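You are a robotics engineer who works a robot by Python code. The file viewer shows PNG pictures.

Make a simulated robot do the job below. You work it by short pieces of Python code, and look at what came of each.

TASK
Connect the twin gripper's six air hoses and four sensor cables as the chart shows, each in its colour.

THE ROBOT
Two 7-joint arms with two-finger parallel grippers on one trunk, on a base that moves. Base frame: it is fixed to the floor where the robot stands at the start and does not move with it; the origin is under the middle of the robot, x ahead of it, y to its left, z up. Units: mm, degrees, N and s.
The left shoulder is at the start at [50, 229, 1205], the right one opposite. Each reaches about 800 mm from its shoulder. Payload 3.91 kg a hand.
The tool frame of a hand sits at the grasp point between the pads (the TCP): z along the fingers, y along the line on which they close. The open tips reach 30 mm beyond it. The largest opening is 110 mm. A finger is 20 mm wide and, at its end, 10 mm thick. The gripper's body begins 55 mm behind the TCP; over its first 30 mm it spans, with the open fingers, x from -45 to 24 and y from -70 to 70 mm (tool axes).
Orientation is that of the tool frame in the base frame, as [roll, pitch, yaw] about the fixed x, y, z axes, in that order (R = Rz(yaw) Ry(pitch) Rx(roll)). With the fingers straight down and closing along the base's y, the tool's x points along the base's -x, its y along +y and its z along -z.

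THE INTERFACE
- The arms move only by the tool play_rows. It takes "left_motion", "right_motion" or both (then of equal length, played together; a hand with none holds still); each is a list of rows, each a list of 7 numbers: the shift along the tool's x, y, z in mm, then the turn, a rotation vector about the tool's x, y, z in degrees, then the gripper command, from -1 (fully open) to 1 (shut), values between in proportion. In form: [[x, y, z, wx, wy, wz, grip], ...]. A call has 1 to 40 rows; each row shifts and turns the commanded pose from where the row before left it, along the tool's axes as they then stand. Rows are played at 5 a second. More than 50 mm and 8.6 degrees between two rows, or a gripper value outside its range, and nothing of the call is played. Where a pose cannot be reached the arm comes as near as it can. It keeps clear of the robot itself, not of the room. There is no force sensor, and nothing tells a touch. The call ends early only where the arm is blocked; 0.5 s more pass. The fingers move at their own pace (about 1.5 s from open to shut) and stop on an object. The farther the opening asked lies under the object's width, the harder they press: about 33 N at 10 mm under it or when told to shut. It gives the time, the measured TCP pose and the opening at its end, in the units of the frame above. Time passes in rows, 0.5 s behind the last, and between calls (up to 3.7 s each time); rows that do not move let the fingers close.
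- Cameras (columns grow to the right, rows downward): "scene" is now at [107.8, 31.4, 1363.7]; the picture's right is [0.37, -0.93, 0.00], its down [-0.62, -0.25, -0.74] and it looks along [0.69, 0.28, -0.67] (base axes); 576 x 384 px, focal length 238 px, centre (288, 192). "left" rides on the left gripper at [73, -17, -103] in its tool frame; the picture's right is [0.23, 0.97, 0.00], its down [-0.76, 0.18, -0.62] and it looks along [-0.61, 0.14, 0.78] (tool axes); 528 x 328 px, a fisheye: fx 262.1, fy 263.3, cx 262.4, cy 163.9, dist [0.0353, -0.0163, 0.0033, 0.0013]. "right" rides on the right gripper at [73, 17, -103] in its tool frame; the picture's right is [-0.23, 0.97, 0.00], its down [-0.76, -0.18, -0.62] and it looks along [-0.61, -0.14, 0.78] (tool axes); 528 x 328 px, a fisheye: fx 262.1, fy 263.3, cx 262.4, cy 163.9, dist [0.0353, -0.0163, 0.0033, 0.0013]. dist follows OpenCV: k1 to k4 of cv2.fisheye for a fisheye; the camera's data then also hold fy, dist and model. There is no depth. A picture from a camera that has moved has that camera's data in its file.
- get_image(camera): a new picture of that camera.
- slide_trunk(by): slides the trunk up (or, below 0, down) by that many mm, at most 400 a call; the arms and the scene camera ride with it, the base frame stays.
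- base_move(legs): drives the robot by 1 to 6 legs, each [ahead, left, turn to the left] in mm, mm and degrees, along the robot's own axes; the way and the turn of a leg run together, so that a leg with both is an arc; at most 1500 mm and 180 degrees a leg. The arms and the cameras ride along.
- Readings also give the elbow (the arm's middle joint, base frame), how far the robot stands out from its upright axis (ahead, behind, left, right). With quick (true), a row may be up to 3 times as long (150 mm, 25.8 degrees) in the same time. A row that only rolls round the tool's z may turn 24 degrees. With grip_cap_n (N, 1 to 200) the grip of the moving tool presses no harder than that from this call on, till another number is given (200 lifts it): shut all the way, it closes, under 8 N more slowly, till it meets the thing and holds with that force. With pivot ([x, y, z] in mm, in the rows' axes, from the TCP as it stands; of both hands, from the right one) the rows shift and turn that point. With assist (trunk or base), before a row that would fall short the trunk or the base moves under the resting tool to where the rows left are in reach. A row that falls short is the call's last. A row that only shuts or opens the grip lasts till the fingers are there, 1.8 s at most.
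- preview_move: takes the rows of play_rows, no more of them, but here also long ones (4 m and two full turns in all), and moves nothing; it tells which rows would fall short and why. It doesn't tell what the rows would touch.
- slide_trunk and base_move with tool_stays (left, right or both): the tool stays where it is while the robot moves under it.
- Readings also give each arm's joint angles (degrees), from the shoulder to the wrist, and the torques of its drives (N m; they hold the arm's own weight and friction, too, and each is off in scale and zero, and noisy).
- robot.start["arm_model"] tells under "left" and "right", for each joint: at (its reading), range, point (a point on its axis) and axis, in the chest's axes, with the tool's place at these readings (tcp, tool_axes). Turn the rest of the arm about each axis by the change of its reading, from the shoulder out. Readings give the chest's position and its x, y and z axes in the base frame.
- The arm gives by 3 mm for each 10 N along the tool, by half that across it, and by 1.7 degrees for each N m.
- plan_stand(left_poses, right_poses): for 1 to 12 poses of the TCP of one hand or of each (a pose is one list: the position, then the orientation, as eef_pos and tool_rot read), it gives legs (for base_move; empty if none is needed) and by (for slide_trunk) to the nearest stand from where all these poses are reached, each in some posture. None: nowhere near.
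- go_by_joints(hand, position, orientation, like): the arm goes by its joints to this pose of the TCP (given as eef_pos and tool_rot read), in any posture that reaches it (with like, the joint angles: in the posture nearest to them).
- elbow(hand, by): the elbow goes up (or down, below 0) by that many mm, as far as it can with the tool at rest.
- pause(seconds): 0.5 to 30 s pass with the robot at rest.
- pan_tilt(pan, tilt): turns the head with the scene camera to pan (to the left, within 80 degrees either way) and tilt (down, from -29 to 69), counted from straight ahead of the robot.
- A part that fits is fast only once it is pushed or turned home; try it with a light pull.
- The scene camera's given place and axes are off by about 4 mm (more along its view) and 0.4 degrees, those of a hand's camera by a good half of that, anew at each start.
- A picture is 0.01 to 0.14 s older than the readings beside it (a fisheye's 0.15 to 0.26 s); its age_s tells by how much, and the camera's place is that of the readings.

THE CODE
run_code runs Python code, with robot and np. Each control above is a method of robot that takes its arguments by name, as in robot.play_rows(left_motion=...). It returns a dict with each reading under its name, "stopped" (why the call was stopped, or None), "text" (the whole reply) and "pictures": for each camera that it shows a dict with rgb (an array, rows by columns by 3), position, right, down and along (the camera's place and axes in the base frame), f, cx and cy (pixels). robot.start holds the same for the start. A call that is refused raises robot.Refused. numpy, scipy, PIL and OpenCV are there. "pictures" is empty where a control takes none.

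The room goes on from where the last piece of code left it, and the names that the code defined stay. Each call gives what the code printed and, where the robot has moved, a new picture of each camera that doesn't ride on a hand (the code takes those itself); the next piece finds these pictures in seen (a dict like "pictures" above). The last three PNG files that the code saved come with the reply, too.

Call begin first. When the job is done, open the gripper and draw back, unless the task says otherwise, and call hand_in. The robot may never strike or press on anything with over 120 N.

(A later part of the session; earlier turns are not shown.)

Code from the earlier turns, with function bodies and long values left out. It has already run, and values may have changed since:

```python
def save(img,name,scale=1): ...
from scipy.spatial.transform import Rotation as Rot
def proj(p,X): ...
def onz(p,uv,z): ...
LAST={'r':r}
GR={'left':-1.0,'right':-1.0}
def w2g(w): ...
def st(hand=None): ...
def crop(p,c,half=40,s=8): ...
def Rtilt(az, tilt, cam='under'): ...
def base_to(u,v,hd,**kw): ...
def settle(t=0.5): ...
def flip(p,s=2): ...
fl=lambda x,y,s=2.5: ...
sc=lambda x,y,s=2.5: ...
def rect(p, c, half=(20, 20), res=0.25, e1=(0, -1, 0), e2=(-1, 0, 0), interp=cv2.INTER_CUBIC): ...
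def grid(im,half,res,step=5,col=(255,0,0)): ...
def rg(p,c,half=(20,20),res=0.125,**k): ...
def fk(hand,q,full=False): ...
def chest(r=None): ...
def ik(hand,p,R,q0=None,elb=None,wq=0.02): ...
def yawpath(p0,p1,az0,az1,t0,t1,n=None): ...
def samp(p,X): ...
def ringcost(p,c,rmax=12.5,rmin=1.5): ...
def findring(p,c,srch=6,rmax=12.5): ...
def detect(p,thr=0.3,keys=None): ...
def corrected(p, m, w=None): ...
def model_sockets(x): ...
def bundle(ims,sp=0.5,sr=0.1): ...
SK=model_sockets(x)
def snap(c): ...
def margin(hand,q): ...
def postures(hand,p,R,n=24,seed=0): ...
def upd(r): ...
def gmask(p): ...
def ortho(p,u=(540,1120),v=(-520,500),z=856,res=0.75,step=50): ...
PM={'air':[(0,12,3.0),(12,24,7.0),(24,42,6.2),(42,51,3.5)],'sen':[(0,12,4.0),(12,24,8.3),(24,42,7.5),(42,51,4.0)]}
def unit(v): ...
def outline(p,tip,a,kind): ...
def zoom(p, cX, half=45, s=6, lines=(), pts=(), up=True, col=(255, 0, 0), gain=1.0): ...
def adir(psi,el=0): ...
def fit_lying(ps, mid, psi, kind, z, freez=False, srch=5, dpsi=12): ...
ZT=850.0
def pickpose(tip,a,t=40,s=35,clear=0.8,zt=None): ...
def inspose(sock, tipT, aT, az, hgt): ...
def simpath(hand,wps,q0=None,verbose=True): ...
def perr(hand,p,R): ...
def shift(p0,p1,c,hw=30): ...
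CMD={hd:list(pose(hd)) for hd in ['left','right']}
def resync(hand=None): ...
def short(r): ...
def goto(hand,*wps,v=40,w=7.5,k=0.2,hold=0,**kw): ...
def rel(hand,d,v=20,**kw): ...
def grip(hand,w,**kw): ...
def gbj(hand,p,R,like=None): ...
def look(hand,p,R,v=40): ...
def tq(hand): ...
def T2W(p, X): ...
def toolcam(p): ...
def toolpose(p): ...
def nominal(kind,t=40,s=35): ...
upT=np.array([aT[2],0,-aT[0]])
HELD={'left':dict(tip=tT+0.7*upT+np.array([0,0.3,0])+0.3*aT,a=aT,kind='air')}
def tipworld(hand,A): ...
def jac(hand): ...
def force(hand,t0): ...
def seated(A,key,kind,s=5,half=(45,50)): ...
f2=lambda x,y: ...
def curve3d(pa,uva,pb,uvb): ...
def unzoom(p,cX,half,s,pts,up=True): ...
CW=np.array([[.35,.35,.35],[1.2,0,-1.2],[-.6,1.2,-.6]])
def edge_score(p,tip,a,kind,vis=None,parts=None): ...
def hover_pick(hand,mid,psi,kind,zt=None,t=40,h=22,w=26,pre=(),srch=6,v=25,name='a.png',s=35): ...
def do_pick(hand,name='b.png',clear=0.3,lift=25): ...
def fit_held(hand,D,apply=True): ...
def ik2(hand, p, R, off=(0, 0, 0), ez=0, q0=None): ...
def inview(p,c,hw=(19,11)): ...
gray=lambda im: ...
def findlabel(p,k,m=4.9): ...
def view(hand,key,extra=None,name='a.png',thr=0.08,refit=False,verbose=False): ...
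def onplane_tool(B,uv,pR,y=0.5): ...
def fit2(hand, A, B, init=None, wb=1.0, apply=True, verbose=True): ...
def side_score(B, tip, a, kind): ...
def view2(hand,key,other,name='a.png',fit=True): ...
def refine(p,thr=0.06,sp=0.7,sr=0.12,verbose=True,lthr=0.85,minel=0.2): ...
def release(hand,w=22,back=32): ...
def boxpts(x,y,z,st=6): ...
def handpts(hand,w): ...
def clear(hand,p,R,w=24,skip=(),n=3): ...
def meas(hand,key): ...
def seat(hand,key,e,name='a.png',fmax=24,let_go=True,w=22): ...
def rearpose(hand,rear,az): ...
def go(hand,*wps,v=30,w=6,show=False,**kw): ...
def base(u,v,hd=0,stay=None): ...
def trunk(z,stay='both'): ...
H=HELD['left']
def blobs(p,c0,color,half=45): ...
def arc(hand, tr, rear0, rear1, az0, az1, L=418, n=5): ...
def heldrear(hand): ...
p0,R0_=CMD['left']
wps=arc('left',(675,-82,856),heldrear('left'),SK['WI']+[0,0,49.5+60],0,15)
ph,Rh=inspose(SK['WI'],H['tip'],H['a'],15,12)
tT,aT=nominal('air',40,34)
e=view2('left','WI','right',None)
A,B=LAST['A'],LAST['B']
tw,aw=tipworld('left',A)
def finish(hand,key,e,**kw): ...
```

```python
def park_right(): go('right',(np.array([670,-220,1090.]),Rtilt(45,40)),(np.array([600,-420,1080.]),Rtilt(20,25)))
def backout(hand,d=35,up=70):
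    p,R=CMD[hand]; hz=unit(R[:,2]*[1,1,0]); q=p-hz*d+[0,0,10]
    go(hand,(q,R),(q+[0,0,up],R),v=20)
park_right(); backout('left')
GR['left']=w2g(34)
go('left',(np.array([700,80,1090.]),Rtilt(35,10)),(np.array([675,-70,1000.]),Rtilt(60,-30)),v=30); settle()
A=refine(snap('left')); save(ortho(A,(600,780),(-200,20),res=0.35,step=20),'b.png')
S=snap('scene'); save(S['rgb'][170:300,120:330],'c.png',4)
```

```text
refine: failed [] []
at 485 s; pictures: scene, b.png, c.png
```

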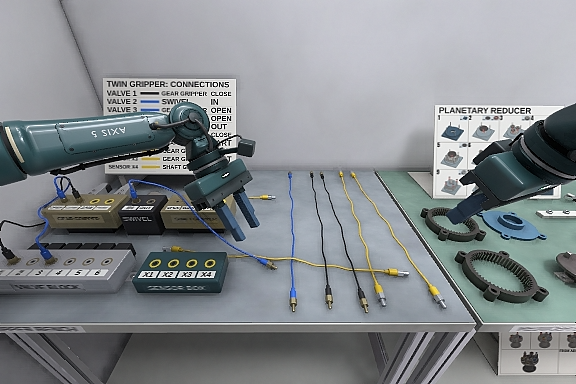

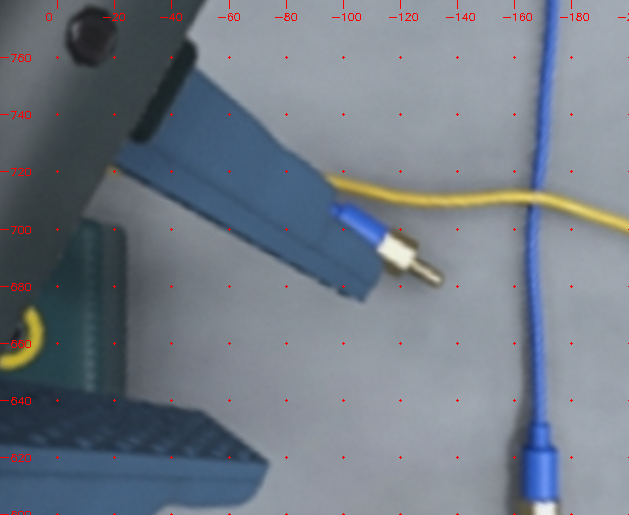

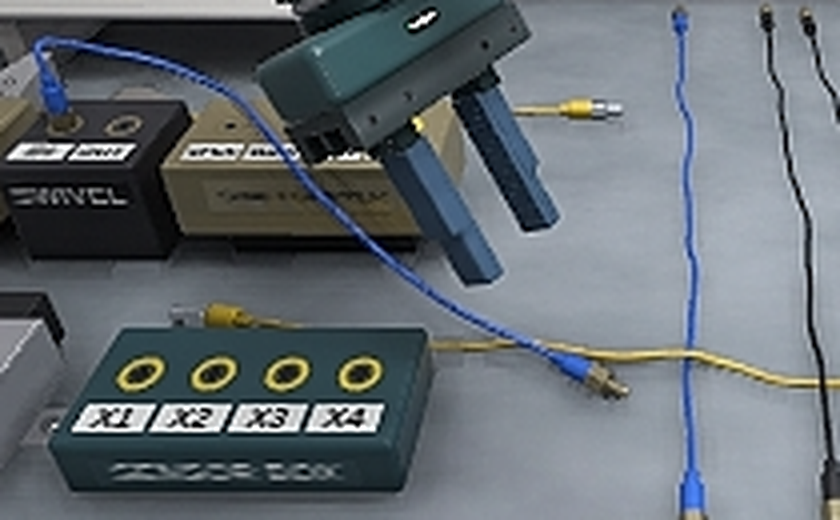

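```python
def shift_plug(hand,mid,psi,kind,d,dpsi=0,sc=13,zt=None,w=None,tilt=10):
    zt=ZT if zt is None else zt; w=w or (19 if kind=='air' else 22)
    hover_pick(hand,mid,psi,kind,zt=zt,t=tilt,h=25,w=w,s=sc+10,name='b.png')
    k=LAST['pk']; pp,RR=pickpose(k['tip'],k['a'],tilt,sc+10,clear=0.6,zt=zt)
    c=clear(hand,pp,RR,w,n=2); print(c)
    dd=(toolpose(k['A'])[0]-CMD[hand][0])*0.6
    goto(hand,(pp-dd+[0,0,10],RR),(pp-dd,RR),v=6,k=0); print('width',grip(hand,0))
    Rz=Rot.from_euler('z',dpsi,degrees=True).as_matrix(); p0=pp-dd; d=np.array([d[0],d[1],0.])
    goto(hand,(p0+[0,0,9],RR),(p0+d+[0,0,9],Rz@RR),(p0+d+[0,0,0.5],Rz@RR),v=8,k=0); grip(hand,w+4); rel(hand,[0,0,25],v=12)
    m=k['tip']-24*k['a']; m=p0+d+Rz@(m-p0)
    return m[:2],np.degrees(np.arctan2(k['a'][1],k['a'][0]))+dpsi
m,psi=shift_plug('left',(695,-114),-125,'air',(-32,5),8)
a=adir(psi); pp,RR=pickpose(np.r_[m,856]+24*a,a,36,34); print(m,psi,clear('left',pp,RR,24))
hover_pick('left',m,psi,'air',t=36,s=34,w=24)
```

```text
plug [ 695.63 -112.88 -123.2 ] score 15.6 refined False true-cmd [ 1.94 -1.21 -0.39]
[(50.5, 'body', 'sbox'), (70.3, 'finger', 'sbox')]
width 13.6
[ 663.06 -107.34] -115.20445556261346 [(6.6, 'body', 'sbox'), (31.2, 'finger', 'sbox'), (46.6, 'body', 'shaft')]
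plug [ 658.91 -107.55 -115.16] score 18.7 refined False true-cmd [-0.8   0.38 -0.28]
at 494 s; pictures: scene, b.png, a.png
```

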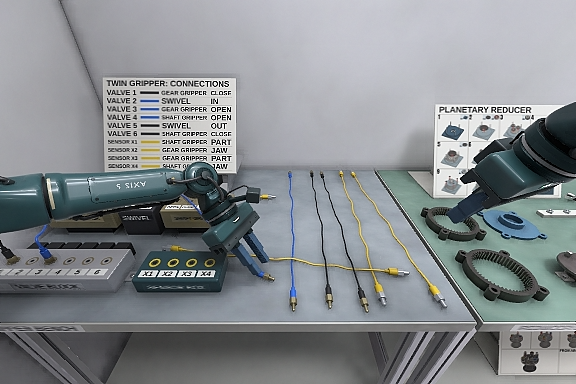

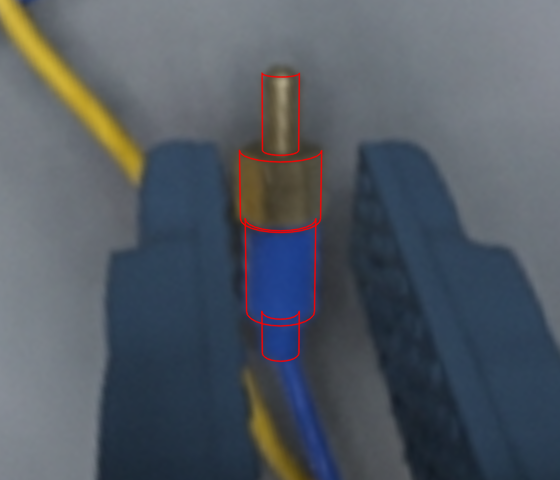

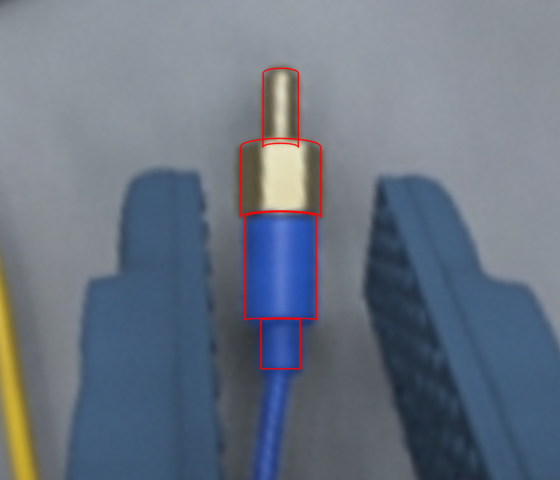

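```python
LAST['pk']['s']=36.5
do_pick('left',clear=-1.0); H=HELD['left']
p0,R0_=CMD['left']
fix=SK['WI']+[0,0,38]
wps=[(p0+[0,10,70],R0_)]+yawpath(p0+[0,10,70],(640,-20,1130),65,10,-36,54,4)+[rearpose('left',(610,150,1200),5),rearpose('left',(610,370,1200),8)]
print([round(np.linalg.norm(p+R@(H['tip']-49.5*H['a'])-fix)) for p,R in wps])
go('left',*wps,v=18,w=5,show=True); settle()
A=snap('left'); fit_held('left',A,apply=False)
r=upd(robot.pan_tilt(pan=25,tilt=32))
```

```text
F down [ 0.23 -0.34  1.  ]
width 10.5 10.5
held: along, side, lean [ 0.54  0.48 -0.39] 12.2
[352, 334, 326, 329, 345, 335, 352]
[669. -77. 975.] q [ 100.   36. -100.   87.  -48.   72.  -72.] err 0.0 elb [ 509.  241. 1148.] wr [ 716.   24. 1129.]
[ 662.  -63. 1014.] q [ 112.   30. -104.   89.  -58.   83.  -73.] err 0.0 elb [ 510.  213. 1206.] wr [ 689.  -28. 1199.]
[ 655.  -49. 1053.] q [ 122.   27. -106.   98.  -71.   88.  -76.] err 0.0 elb [ 494.  201. 1253.] wr [ 631.  -67. 1240.]
[ 647.  -34. 1091.] q [ 131.   29. -107.  113.  -87.   88.  -78.] err 0.0 elb [ 466.  211. 1285.] wr [ 556.  -74. 1253.]
[ 640.  -20. 1130.] q [ 137.   37. -108.  129. -108.   85.  -79.] err 0.0 elb [ 433.  244. 1293.] wr [ 489.  -47. 1242.]
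[ 586.  147. 1198.] q [ 147.   77. -101.  133.  -97.   88. -120.] err 0.0 elb [ 303.  373. 1183.] wr [ 433.  133. 1309.]
[ 586.  366. 1198.] q [ 148.   99.  -99.  110.  -99.   87. -163.] err 0.0 elb [ 239.  386. 1084.] wr [ 434.  344. 1309.]
held: along, side, lean [-0.17  0.7  -1.14] 9.7
at 512 s; pictures: scene, b.png
```

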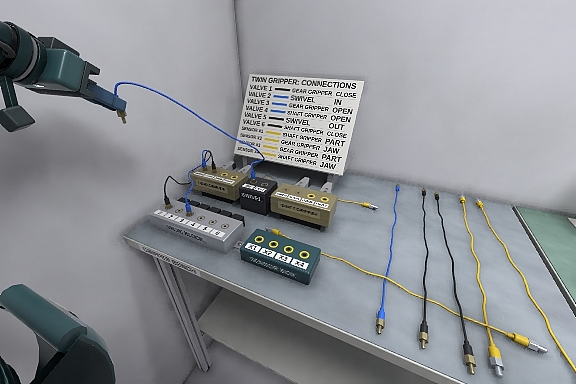

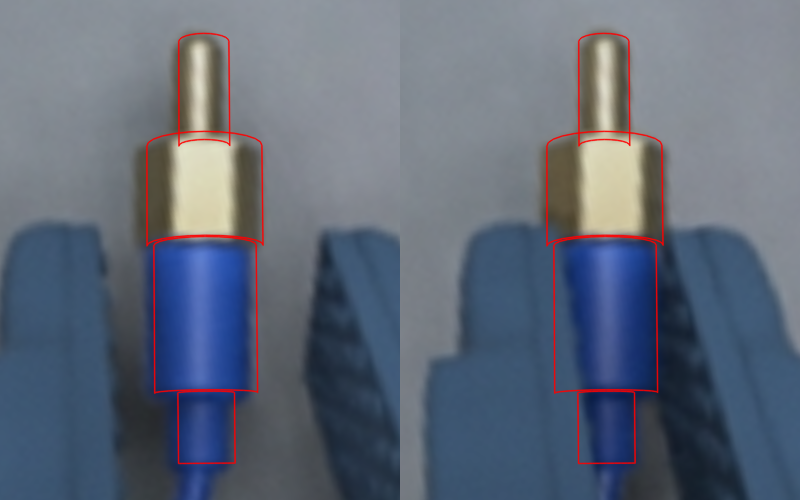

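```python
ph,Rh=inspose(SK['V2'],H['tip'],H['a'],6,35); print(clear('left',ph-[0,0,47],Rh,20,n=4))
wps=[rearpose('left',(560,385,1100),10),rearpose('left',(540,385,1000),10),rearpose('left',(600,372,985),8),(ph,Rh)]
print([round(np.linalg.norm(p+R@(H['tip']-49.5*H['a'])-fix)) for p,R in wps],[clear('left',*w_,12,n=1) for w_ in wps])
go('left',*wps,v=14,w=5,show=True)
go('right',(np.array([660,-200,1070.]),Rtilt(45,42)),(np.array([690,10,1030.]),Rtilt(56,45))); settle()
e=view2('left','V2','right')
S=snap('scene'); save(zoom(S,[760,300,940.],(90,60),6,gain=1.1),'b.png')
```

```text
[(5.4, 'finger', 'plugV3'), (8.8, 'finger', 'valve'), (10.0, 'finger', 'plugV1'), (38.4, 'finger', 'coils')]
[342, 335, 275, 216] [[(40.4, 'body', 'wall')], [(40.4, 'body', 'wall')], [(51.1, 'body', 'wall')], [(20.5, 'finger', 'plugV3')]]
[ 536.  380. 1098.] q [ 141.  120.  -99.  124. -104.   81. -169.] err 0.0 elb [ 166.  356. 1003.] wr [ 385.  353. 1209.]
[516. 380. 998.] q [ 116.  132. -101.  129. -106.   54. -171.] err 0.0 elb [  78.  321. 1024.] wr [ 365.  353. 1109.]
[576. 368. 983.] q [ 118.  121. -110.  124. -114.   49. -162.] err 0.0 elb [ 128.  354. 1040.] wr [ 424.  346. 1094.]
[644. 365. 977.] q [ 118.  107. -116.  114. -116.   43. -156.] err 0.0 elb [ 192.  380. 1071.] wr [ 491.  348. 1089.]
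fit2 along,side,across,lean,pitch [ 0.25  0.21  0.64 -0.    9.57] -> tool tilt 63.6 tip [25.93  0.21 44.57]
tip-socket [-5.02 -1.72 33.57] axis [-0.16 -0.01 -0.99] true-cmd [-1.03 -1.43 -1.31] 2 4 marks
at 522 s; pictures: scene, a.png, b.png
```

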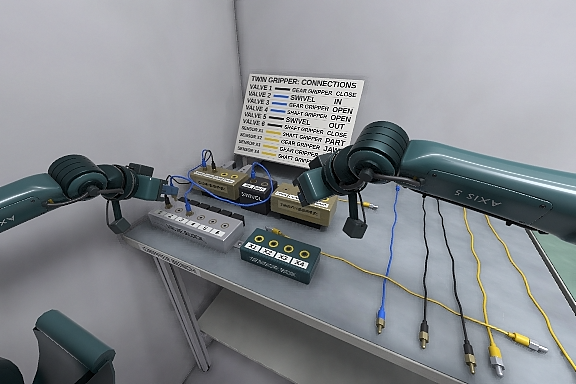

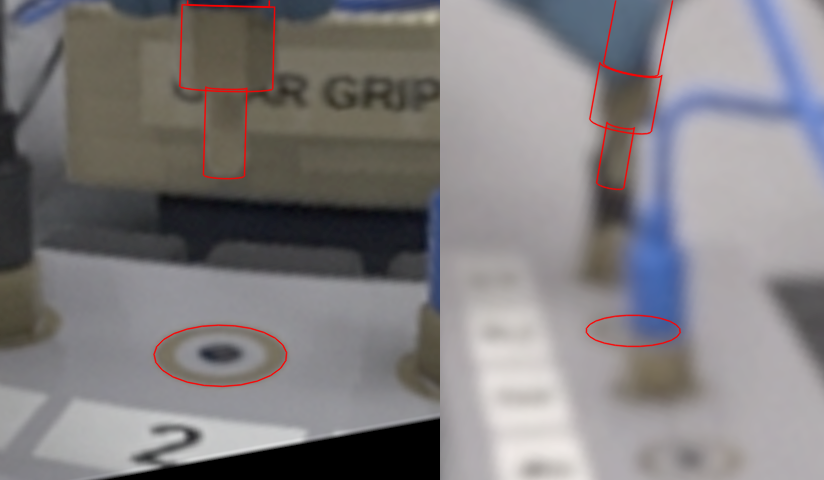

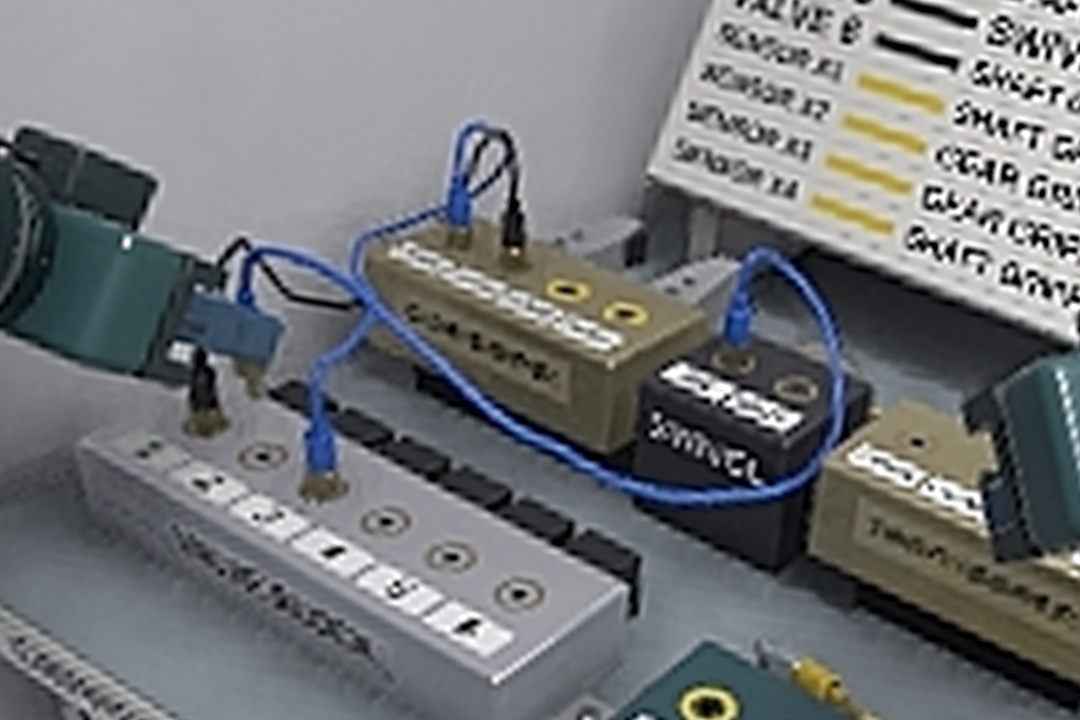

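```python
def big(hand,name='a.png'):
    A,B=LAST['A'],LAST['B']; tw,aw=tipworld(hand,A); k=HELD[hand]['kind']; d=np.linalg.norm(B['position']-tw); s=10 if d>280 else 5
    save(np.hstack([zoom(A,tw+[0,0,20],(35,50),5,outline(A,tw,aw,k),gain=1.4),zoom(B,tw+[0,0,20],(200//s,250//s),s,outline(B,tw,aw,k),gain=1.4),zoom(B,tw+[0,0,20],(200//s,250//s),s,gain=1.4)]),name)
tT,aT=nominal('air',36,36.5); H['tip']=tT+0.5*upT+0.5*aT+[0,.5,0]; H['a']=aT.copy()
rel('left',[-5,0,42],v=10); settle()
e=view2('left','V2','right',None); big('left')
```

```text
fit2 along,side,across,lean,pitch [ 0.41  0.45  0.47 -0.85  5.57] -> tool tilt 59.6 tip [25.34  0.19 45.91]
tip-socket [-8.06 -1.77 75.41] axis [-0.09 -0.02 -1.  ] true-cmd [-0.56 -1.69 -1.21] 0 4 marks
at 524 s; pictures: scene, a.png
```

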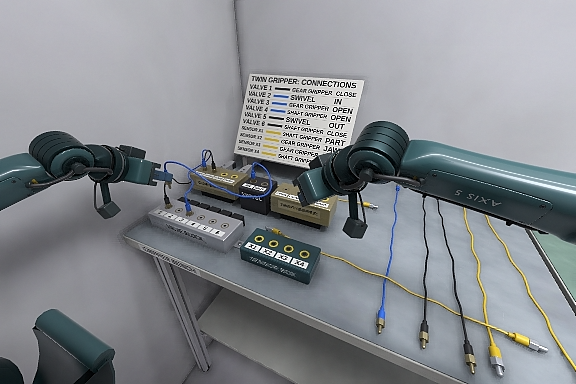

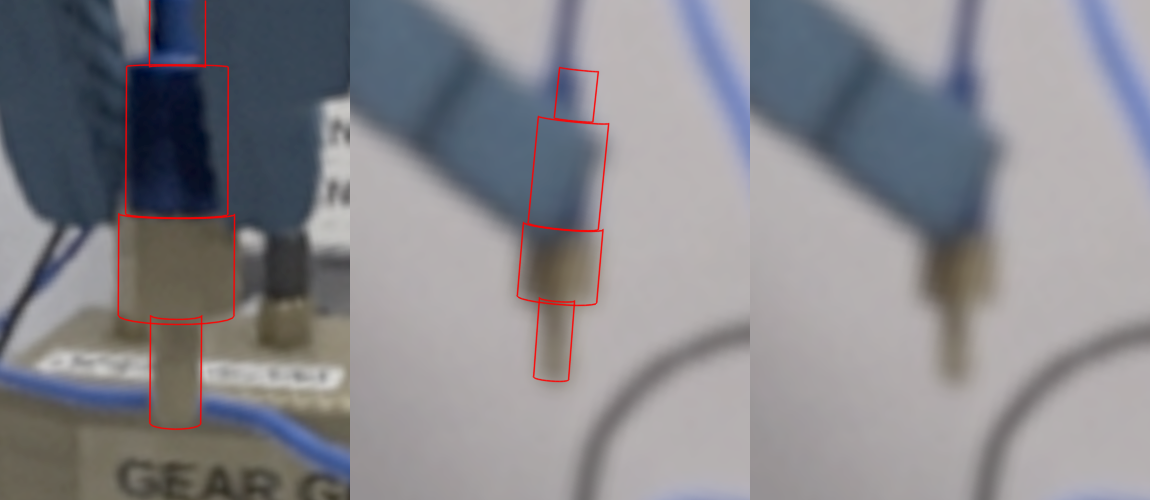

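```python
def side_score(B,tip,a,kind):
    dist=np.linalg.norm(tip-B['position']); px=dist/B['f']; sc=0
    view=unit(tip-B['position']); n=unit(np.cross(a,view))
    for ss,r,w in [(np.linspace(1,10,7),PM[kind][0][2],1.0),(np.linspace(13.5,17,3),PM[kind][1][2],0.6),(np.linspace(48,55,4),2.6,0.7)]:
        C=tip-a*ss[:,None]; e=1.1*px
        for sg in(1,-1):
            d=np.linalg.norm((samp(B,C+sg*n*(r+e))-samp(B,C+sg*n*max(r-e,0)))@CW.T,axis=-1); sc+=w*np.sqrt(d+4).mean()
    return sc
H['tip']=tT+0.5*upT+0.5*aT+[0,.5,0]; H['a']=aT.copy()
e=view2('left','V2','right',None); big('left','b.png')
ph,Rh=inspose(SK['V2'],H['tip'],H['a'],6,14)
go('left',(ph+[0,1,30],Rh),(ph+[0,1,0],Rh),v=8,k=0); settle()
e=view2('left','V2','right',fit=False)
```

```text
fit2 along,side,across,lean,pitch [-0.32  0.44  1.09 -0.18  1.55] -> tool tilt 55.6 tip [24.44  0.39 46.04]
tip-socket [-7.44 -1.51 76.06] axis [-0.02  0.   -1.  ] true-cmd [-0.56 -1.69 -1.21] 0 4 marks
tip-socket [-1.02  0.25 12.22] axis [-0.01  0.   -1.  ] true-cmd [-0.69 -0.99 -1.63] 2 4 marks
at 527 s; pictures: scene, b.png, a.png
```

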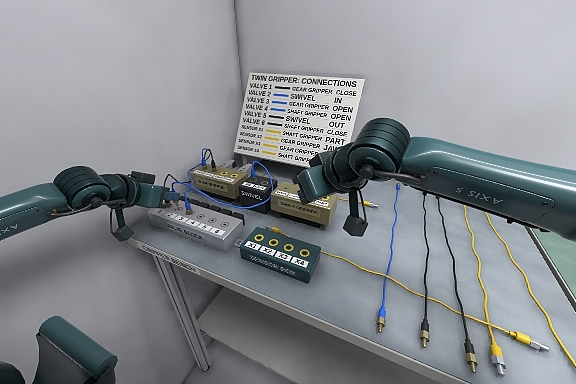

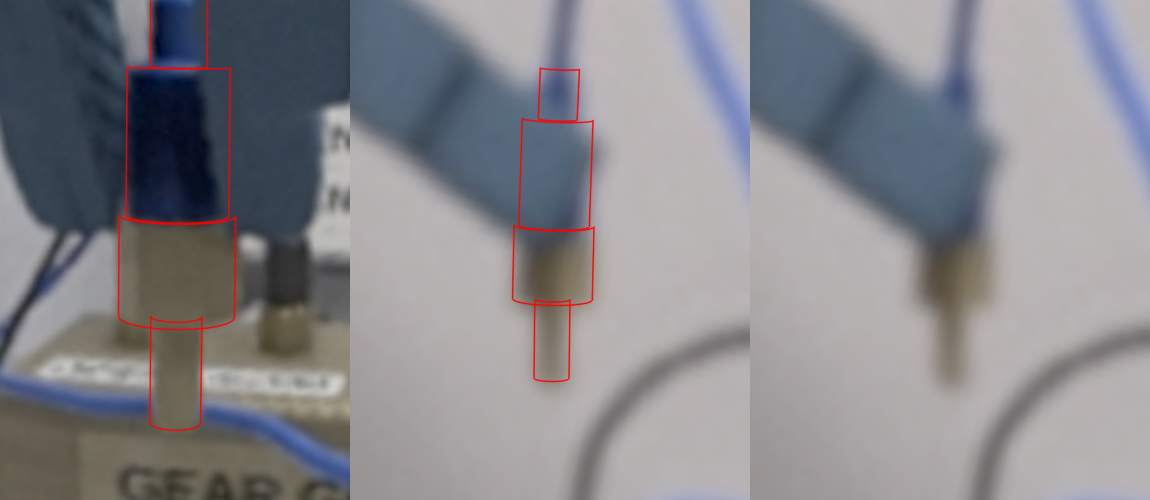

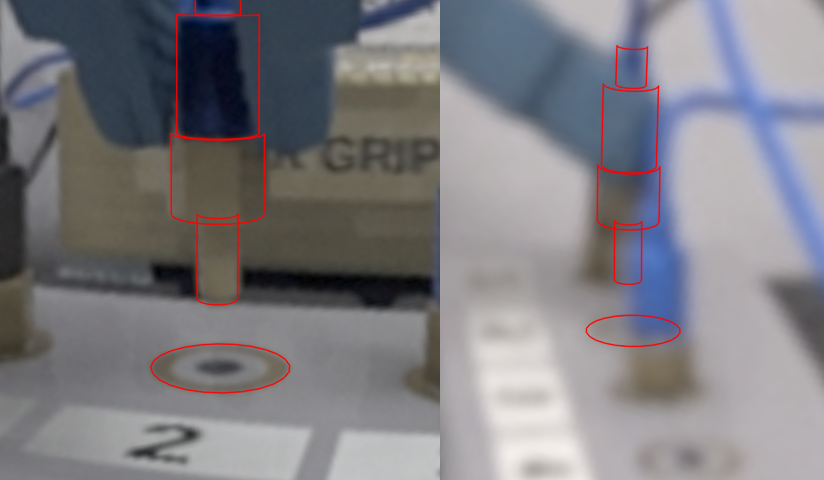

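```python
seat('left','V2',e,w=19)
```

```text
above [ 0.24 -0.2   4.66] 3
entered [ 0.33  0.   -3.13] F [0.08 0.69 4.21] 3
push [ 0.22 -0.04 -7.81] give 6.7 F [-0.6   1.34 10.62] 3
push [  0.64  -0.1  -12.22] give 7.3 F [-0.63  1.69 11.28] 3
push [  1.03  -0.12 -10.98] give 12.2 F [-1.46  2.46 16.99] 0
held: along, side, lean [-0.08  0.5   0.83] 6.0
pull [  0.47  -0.17 -12.19] give -3.3 F [ 1.97 -2.16 -7.84] 3
SEATED V2 4
at 538 s; pictures: scene, a.png
```

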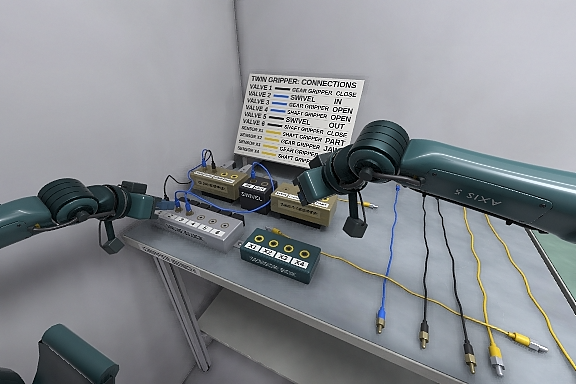

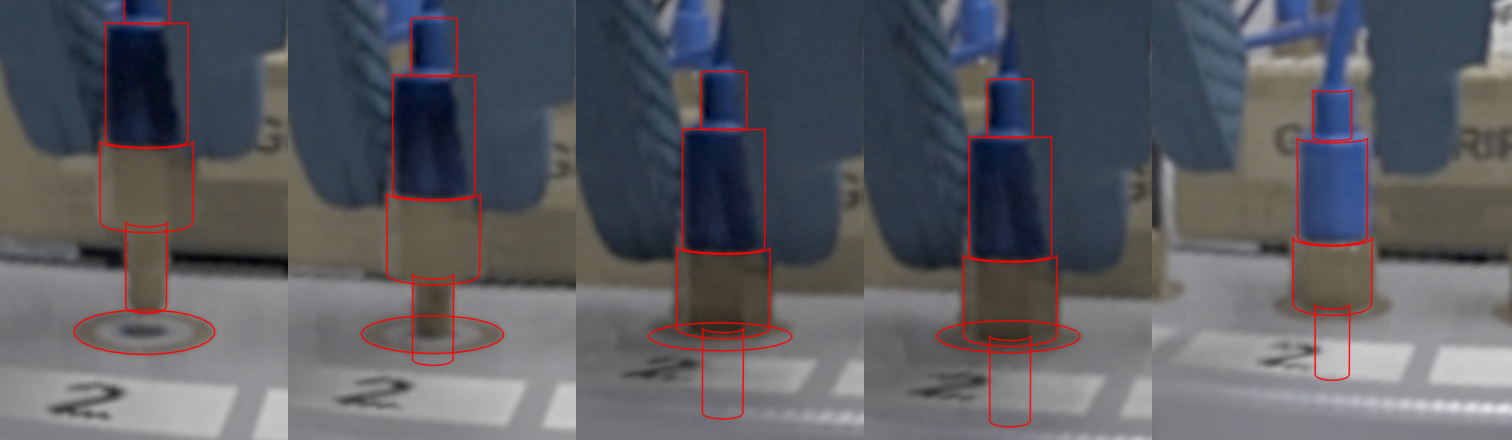

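```python
B=refine(snap('right'))
park_right(); backout('left',30,90)
GR['left']=-1
go('left',(np.array([700,280,1110.]),Rtilt(10,25)),(np.array([770,220,1100.]),Rtilt(0,10))); settle()
A=refine(snap('left')); save(ortho(A,(640,900),(60,460),z=940,res=0.4,step=20),'a.png')
save(zoom(B,[790,230,950.],(110,75),4,gain=1.2),'b.png')
```

```text
refine right [-0.07  0.37  0.6   0.03 -0.06  0.07] SP:0.1 SJ:0.1 v6:0.0
refine left [ 0.37  0.36 -0.49  0.02  0.02 -0.07] SP:0.0 SJ:0.0 SC:0.1 SO:0.0 WO:0.1 GP:0.1 GJ:0.0 sp:0.1 sj:0.1 sc:0.1 so:0.1 wo:0.0 wi:0.0 gp:0.0 gj:0.0 gc:0.1 go:0.1
at 547 s; pictures: scene, a.png, b.png
```

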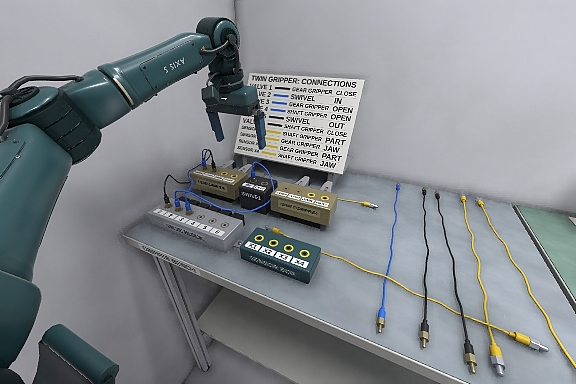

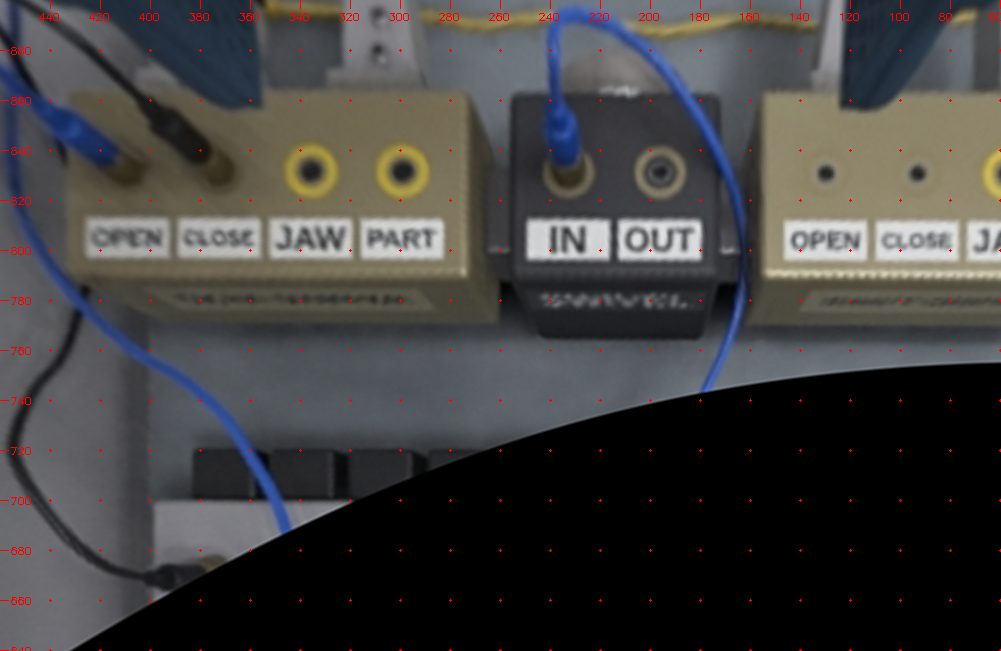

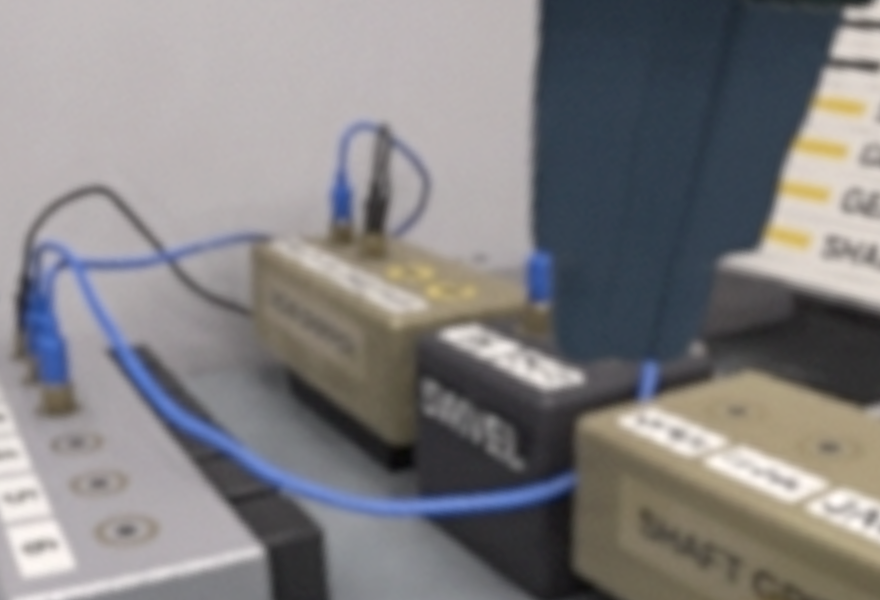

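```python
S=snap('scene'); S=refine(S,sp=4,sr=0.4,thr=0.15,lthr=0.75)
go('left',(np.array([720,200,1050.]),Rtilt(5,45))); settle(); A2=refine(snap('left'))
zc=[820,200,960.]
im=zoom(A2,zc,(90,70),6,gain=1.2); save(im,'a.png')
pa=[proj(A,[u,v,940]) for u,v in [(870,238),(890,237),(894,224),(880,200),(850,180),(820,166),(790,163),(765,168),(745,178)]]
```

```text
refine: failed [] []
refine left [-0.4   0.69  0.38  0.04  0.    0.04] SP:0.1 SJ:0.1 SC:0.0 SO:0.0 GP:0.0 GJ:0.0 sp:0.0 sj:0.0 sc:0.2 so:0.1 wo:0.1 wi:0.0 gp:0.0 gj:0.0
at 549 s; pictures: scene, a.png
```

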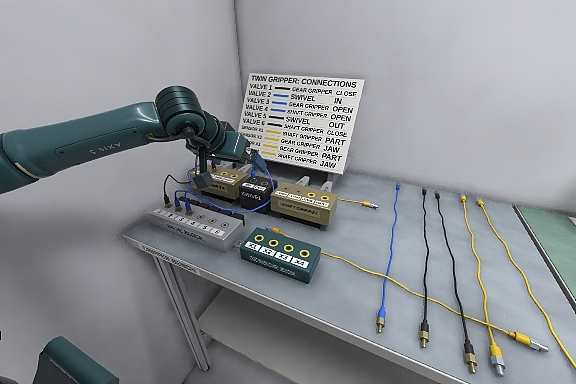

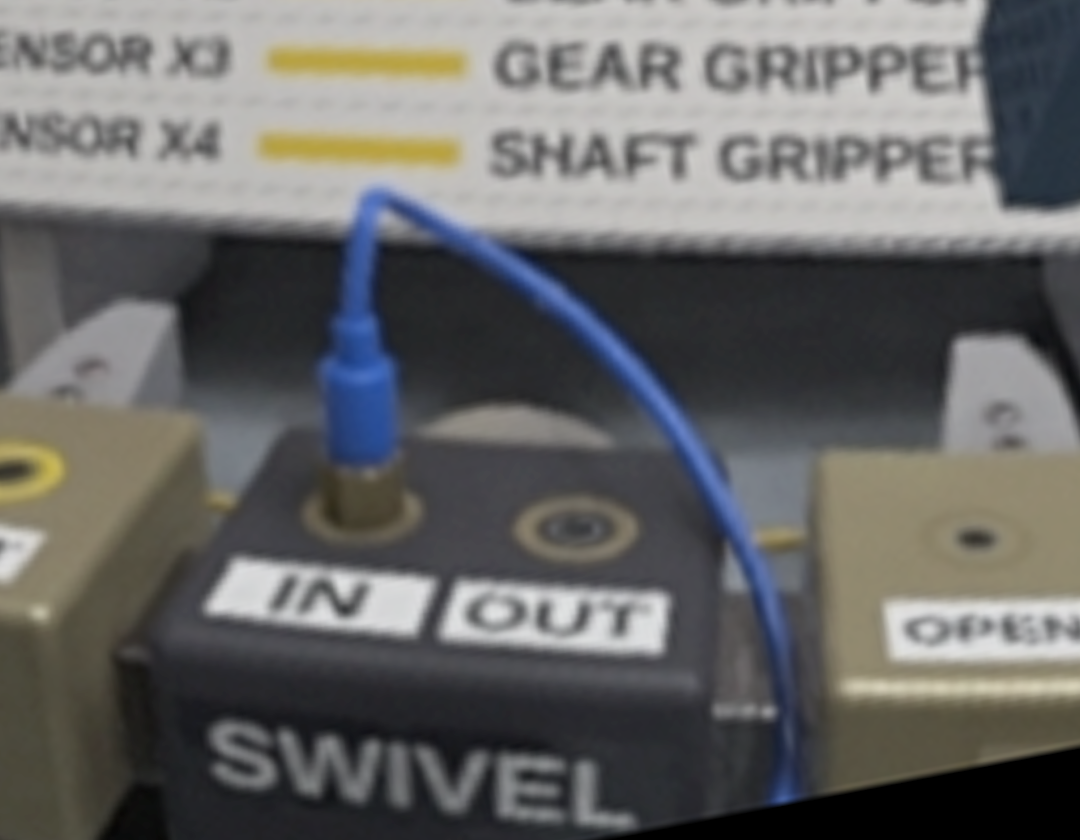

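```python
ub=unzoom(A2,zc,(90,70),6,[(355,310),(362,240),(378,195),(450,235),(540,290),(630,370),(700,470),(755,570),(783,680),(788,800)])
print(curve3d(A,pa,A2,ub))
```

```text
[[ 837.32  231.87  982.61    0.07]
 [ 852.29  230.78  984.51    0.1 ]
 [ 865.54  221.12  972.96    0.01]
 [ 865.11  200.17  958.45    0.21]
 [ 844.87  180.67  947.47    0.11]
 [ 863.64  154.75  862.85    0.02]
 [ 785.91  164.45  949.19    0.01]
 [ 745.98  175.61  995.22    0.1 ]
 [ 724.04  185.75 1019.41    0.2 ]]
at 549 s; pictures: none, as the robot has not moved
```

```python
def fetch_hover(v,kind,u=604,w=22,srch=10):
    go('left',(np.array([620,120,1120.]),Rtilt(15,10)))
    go('right',(np.array([500,-540,1090.]),Rtilt(0,10)))
    base(262,min(-150,v+70))
    a=adir(180); pp,RR=pickpose(np.array([u,v,856])+24*a,a)
    go('left',(pp+[0,30,110],Rtilt(0,-30)))
    hover_pick('left',(u,v),180,kind,w=w,srch=srch,s=35); st('left')
fetch_hover(-240,'air',608)
```

```text
base [ 261.13 -167.7 ] -0.3000000000000007 [460.0, 295.0, 543.0, 600.0]
plug [ 611.27 -239.04  176.41] score 14.4 refined True true-cmd [-0.39  0.47 -0.46]
left p [ 629.88 -240.65  902.9 ] z [-0.64 -0.   -0.77] x [-0.77 -0.    0.64] w 21.9 elb [ 624.61   31.95 1081.2 ] q [86.7, -1.0, -96.0, 66.9, -53.7, 98.3, -110.9]
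at 559 s; pictures: scene, a.png
```

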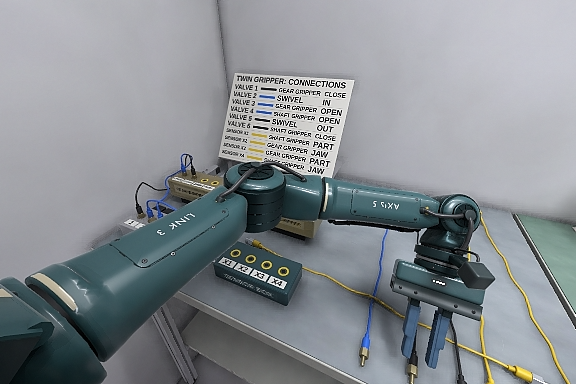

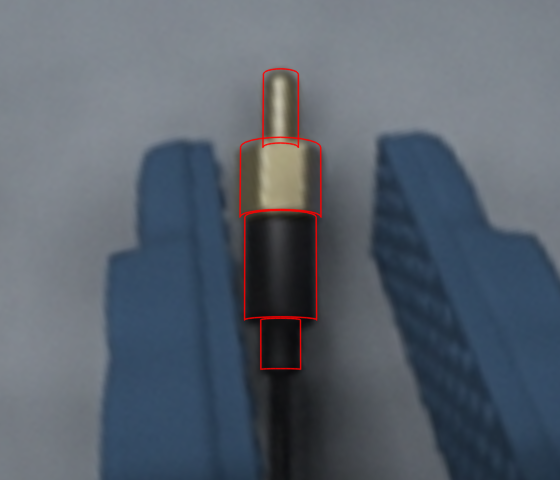

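```python
def lift_near(vline,lay=(635,-135),vbase=-150):
    p0,R0_=CMD['left']
    go('left',(p0+[10,5,90],Rtilt(0,-35)),(np.array([690,vline,1100.]),Rtilt(0,-5)),(np.array([740,vline,1180.]),Rtilt(0,30)),v=20,w=5)
    trunk(1200); upd(robot.pan_tilt(pan=0,tilt=32))
    go('left',(np.array([770,vline,1290.]),Rtilt(0,48)),(np.array([760,vline,1370.]),Rtilt(0,50)),v=10,w=4)
    base(190,vbase,stay='left')
    tgt=np.array([lay[0]-62,lay[1]-5,1362.]); d=np.linalg.norm(tgt-CMD['left'][0])
    go('left',(tgt,Rtilt(0,50)),v=d/25.9); settle(3)
    go('right',(np.array([640,-380,1060.]),Rtilt(40,40))) 
    A=snap('left'); fit_held('left',A,apply=False)
do_pick('left',clear=-1.0); H=HELD['left']
GR['right']=-1
lift_near(-225)
```

```text
F down [ 0.32 -0.28  0.28]
width 10.6 10.6
held: along, side, lean [ 1.24  0.35 -0.32] 11.3
base [ 188.24 -154.69] -0.3000000000000007 [597.0, 295.0, 295.0, 601.0]
held: along, side, lean [-0.31  0.23 -2.  ] 10.4
at 591 s; pictures: scene, b.png
```

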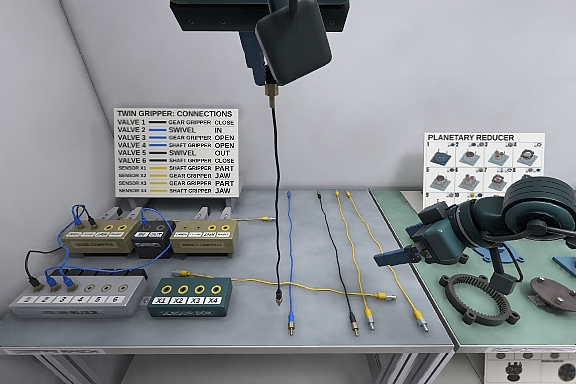

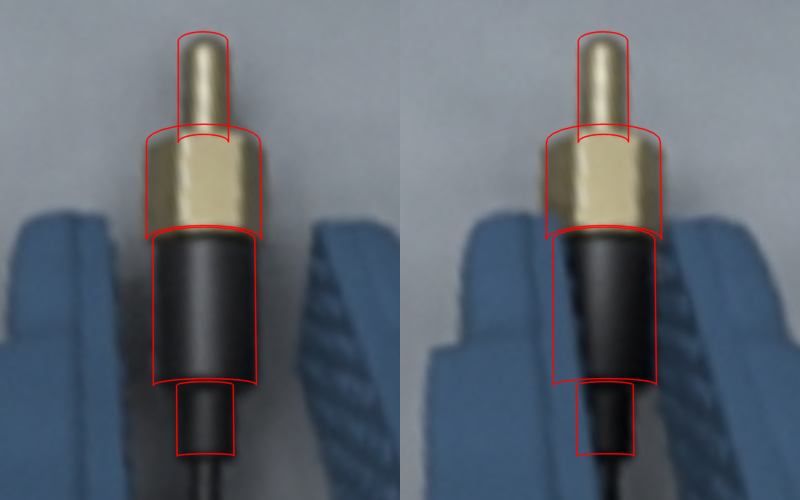

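```python
def hangpos(kind='air'):
    S=snap('scene'); B=snap('right'); g=CMD['left'][0]+[62,5,-484]
    save(np.hstack([zoom(S,g,(30,30),6,pts=[proj(S,g)]),zoom(B,g,(45,45),4,pts=[proj(B,g)])]),'b.png'); return S,B,g
S,B,g=hangpos(); print(g,onz(S,(279,306),878))
def lay_and_carry(key,az,tr,front=45,hi=55,az0=0):
    p0,R0_=CMD['left']; H=HELD['left']
    go('left',(p0+[0,0,-36],R0_),v=6); settle()
    go('left',(p0+[15,65,-62],R0_),v=10)
    hd=adir(az)
    wps=arc('left',tr,heldrear('left'),SK[key]+[0,0,49.5+hi]-hd*front,az0,az,L=412)
    go('left',*wps[:3],v=14); trunk(1107); go('left',*wps[3:],v=14)
    GR['right']=w2g(2)
    go('right',(np.array([670,-220,1080.]),Rtilt(45,42)),(np.array([730,-90,1055.]),Rtilt(48,47))); settle()
dv=g-onz(S,(279,306),878); dv[2]=0
rel('left',dv*0.8,v=1.5) if np.linalg.norm(dv)>8 else None
lay_and_carry('WO',5,(650,-88,856),front=40,hi=45)
e=view2('left','WO','right',None); big('left')
```

```text
[ 634.51 -135.22  878.08] [ 629.1  -136.51  878.  ]
fit2 along,side,across,lean,pitch [-0.13  0.42 -1.29 -0.01  1.42] -> tool tilt 51.4 tip [21.29  0.42 49.88]
tip-socket [-39.13  -5.77  42.87] axis [-0.02 -0.   -1.  ] true-cmd [-0.63 -1.84 -1.72] 10 2 marks
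at 609 s; pictures: scene, b.png, a.png
```

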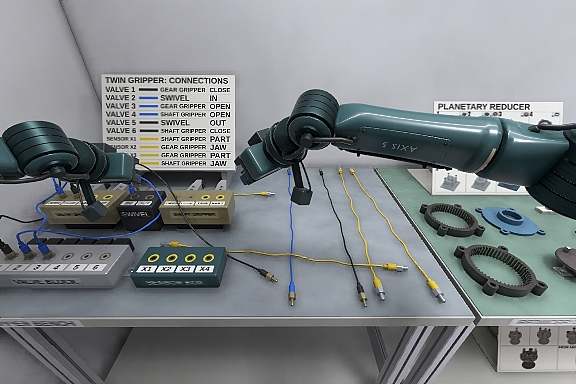

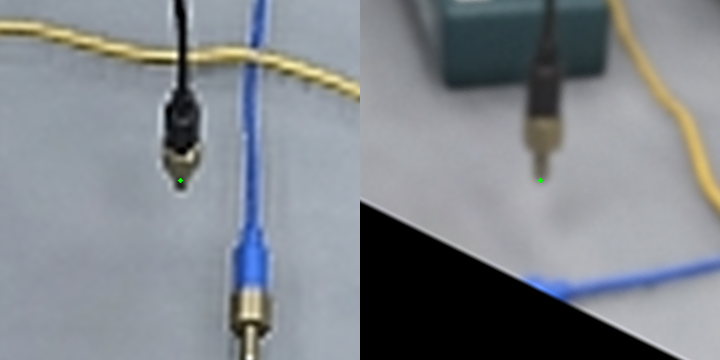

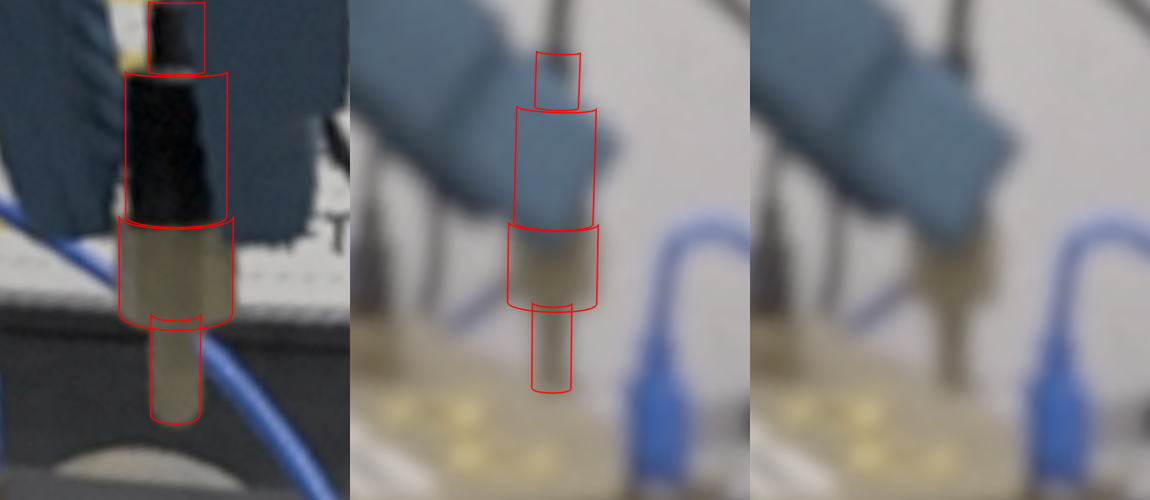

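```python
def approach(hand,key,az,h=12,via=(-15,0,8),other='right',fit=False):
    H=HELD[hand]; ph,Rh=inspose(SK[key],H['tip'],H['a'],az,h); print(clear(hand,ph-[0,0,h+12],Rh,20,n=3))
    d=toolpose(LAST['A'])[0]-CMD[hand][0] if 'w' in LAST['A'] else np.zeros(3)
    go(hand,(ph-d+np.array(via),Rh),(ph-d,Rh),v=8,w=4,k=0); settle()
    return view2(hand,key,other,fit=fit)
go('right',(np.array([735,-50,1050.]),Rtilt(50,45)))
e=approach('left','WO',5)
```

```text
[(8.6, 'finger', 'swivel'), (10.1, 'finger', 'plugWI'), (26.3, 'finger', 'shaft')]
tip-socket [ 0.89  0.44 13.54] axis [ 0. -0. -1.] true-cmd [ 0.14 -1.27 -0.23] 9 3 marks
at 613 s; pictures: scene, a.png
```

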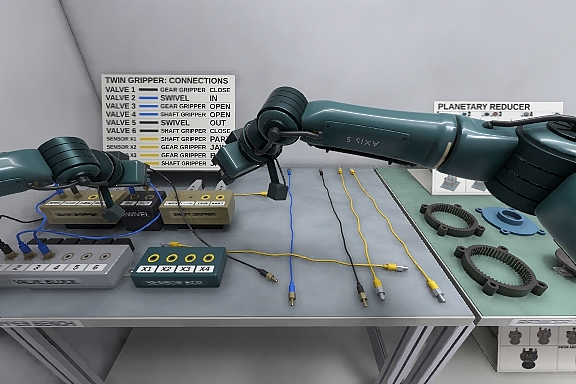

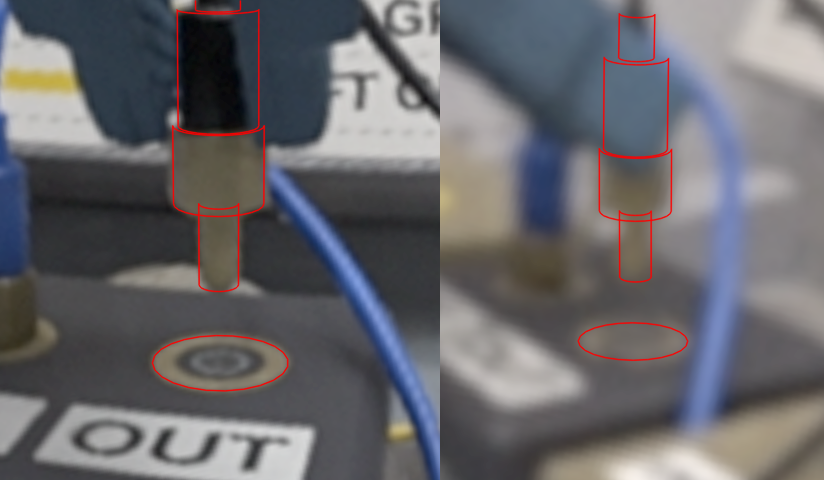

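```python
if seat('left','WO',e,w=20,name='c.png'):
    park_right(); backout('left')
    GR['left']=w2g(34)
    go('left',(np.array([690,60,1090.]),Rtilt(35,10)),(np.array([660,-85,985.]),Rtilt(70,-32)),v=30); settle()
    A=refine(snap('left')); save(ortho(A,(580,740),(-200,0),res=0.4,step=20),'b.png')
```

```text
above [-0.87  0.08  3.66] 10
entered [-0.35  0.26 -3.36] F [-0.44  0.51  4.74] 8
push [ 0.14  0.21 -7.56] give 7.0 F [-0.55  1.09 10.07] 4
push [  0.47  -0.24 -12.29] give 7.2 F [-0.37 -0.11 10.5 ] 2
push [  1.16  -0.4  -12.47] give 10.8 F [ 1.78  0.48 13.98] 2
push [  0.79   0.29 -12.11] give 14.0 F [ 1.94  0.85 17.68] 0
held: along, side, lean [-0.74  0.77  0.26] 6.4
pull [  0.66  -0.4  -12.68] give -2.6 F [ 2.9  -2.   -3.47] 5
SEATED WO 8
refine: failed [] []
at 637 s; pictures: scene, c.png, b.png
```

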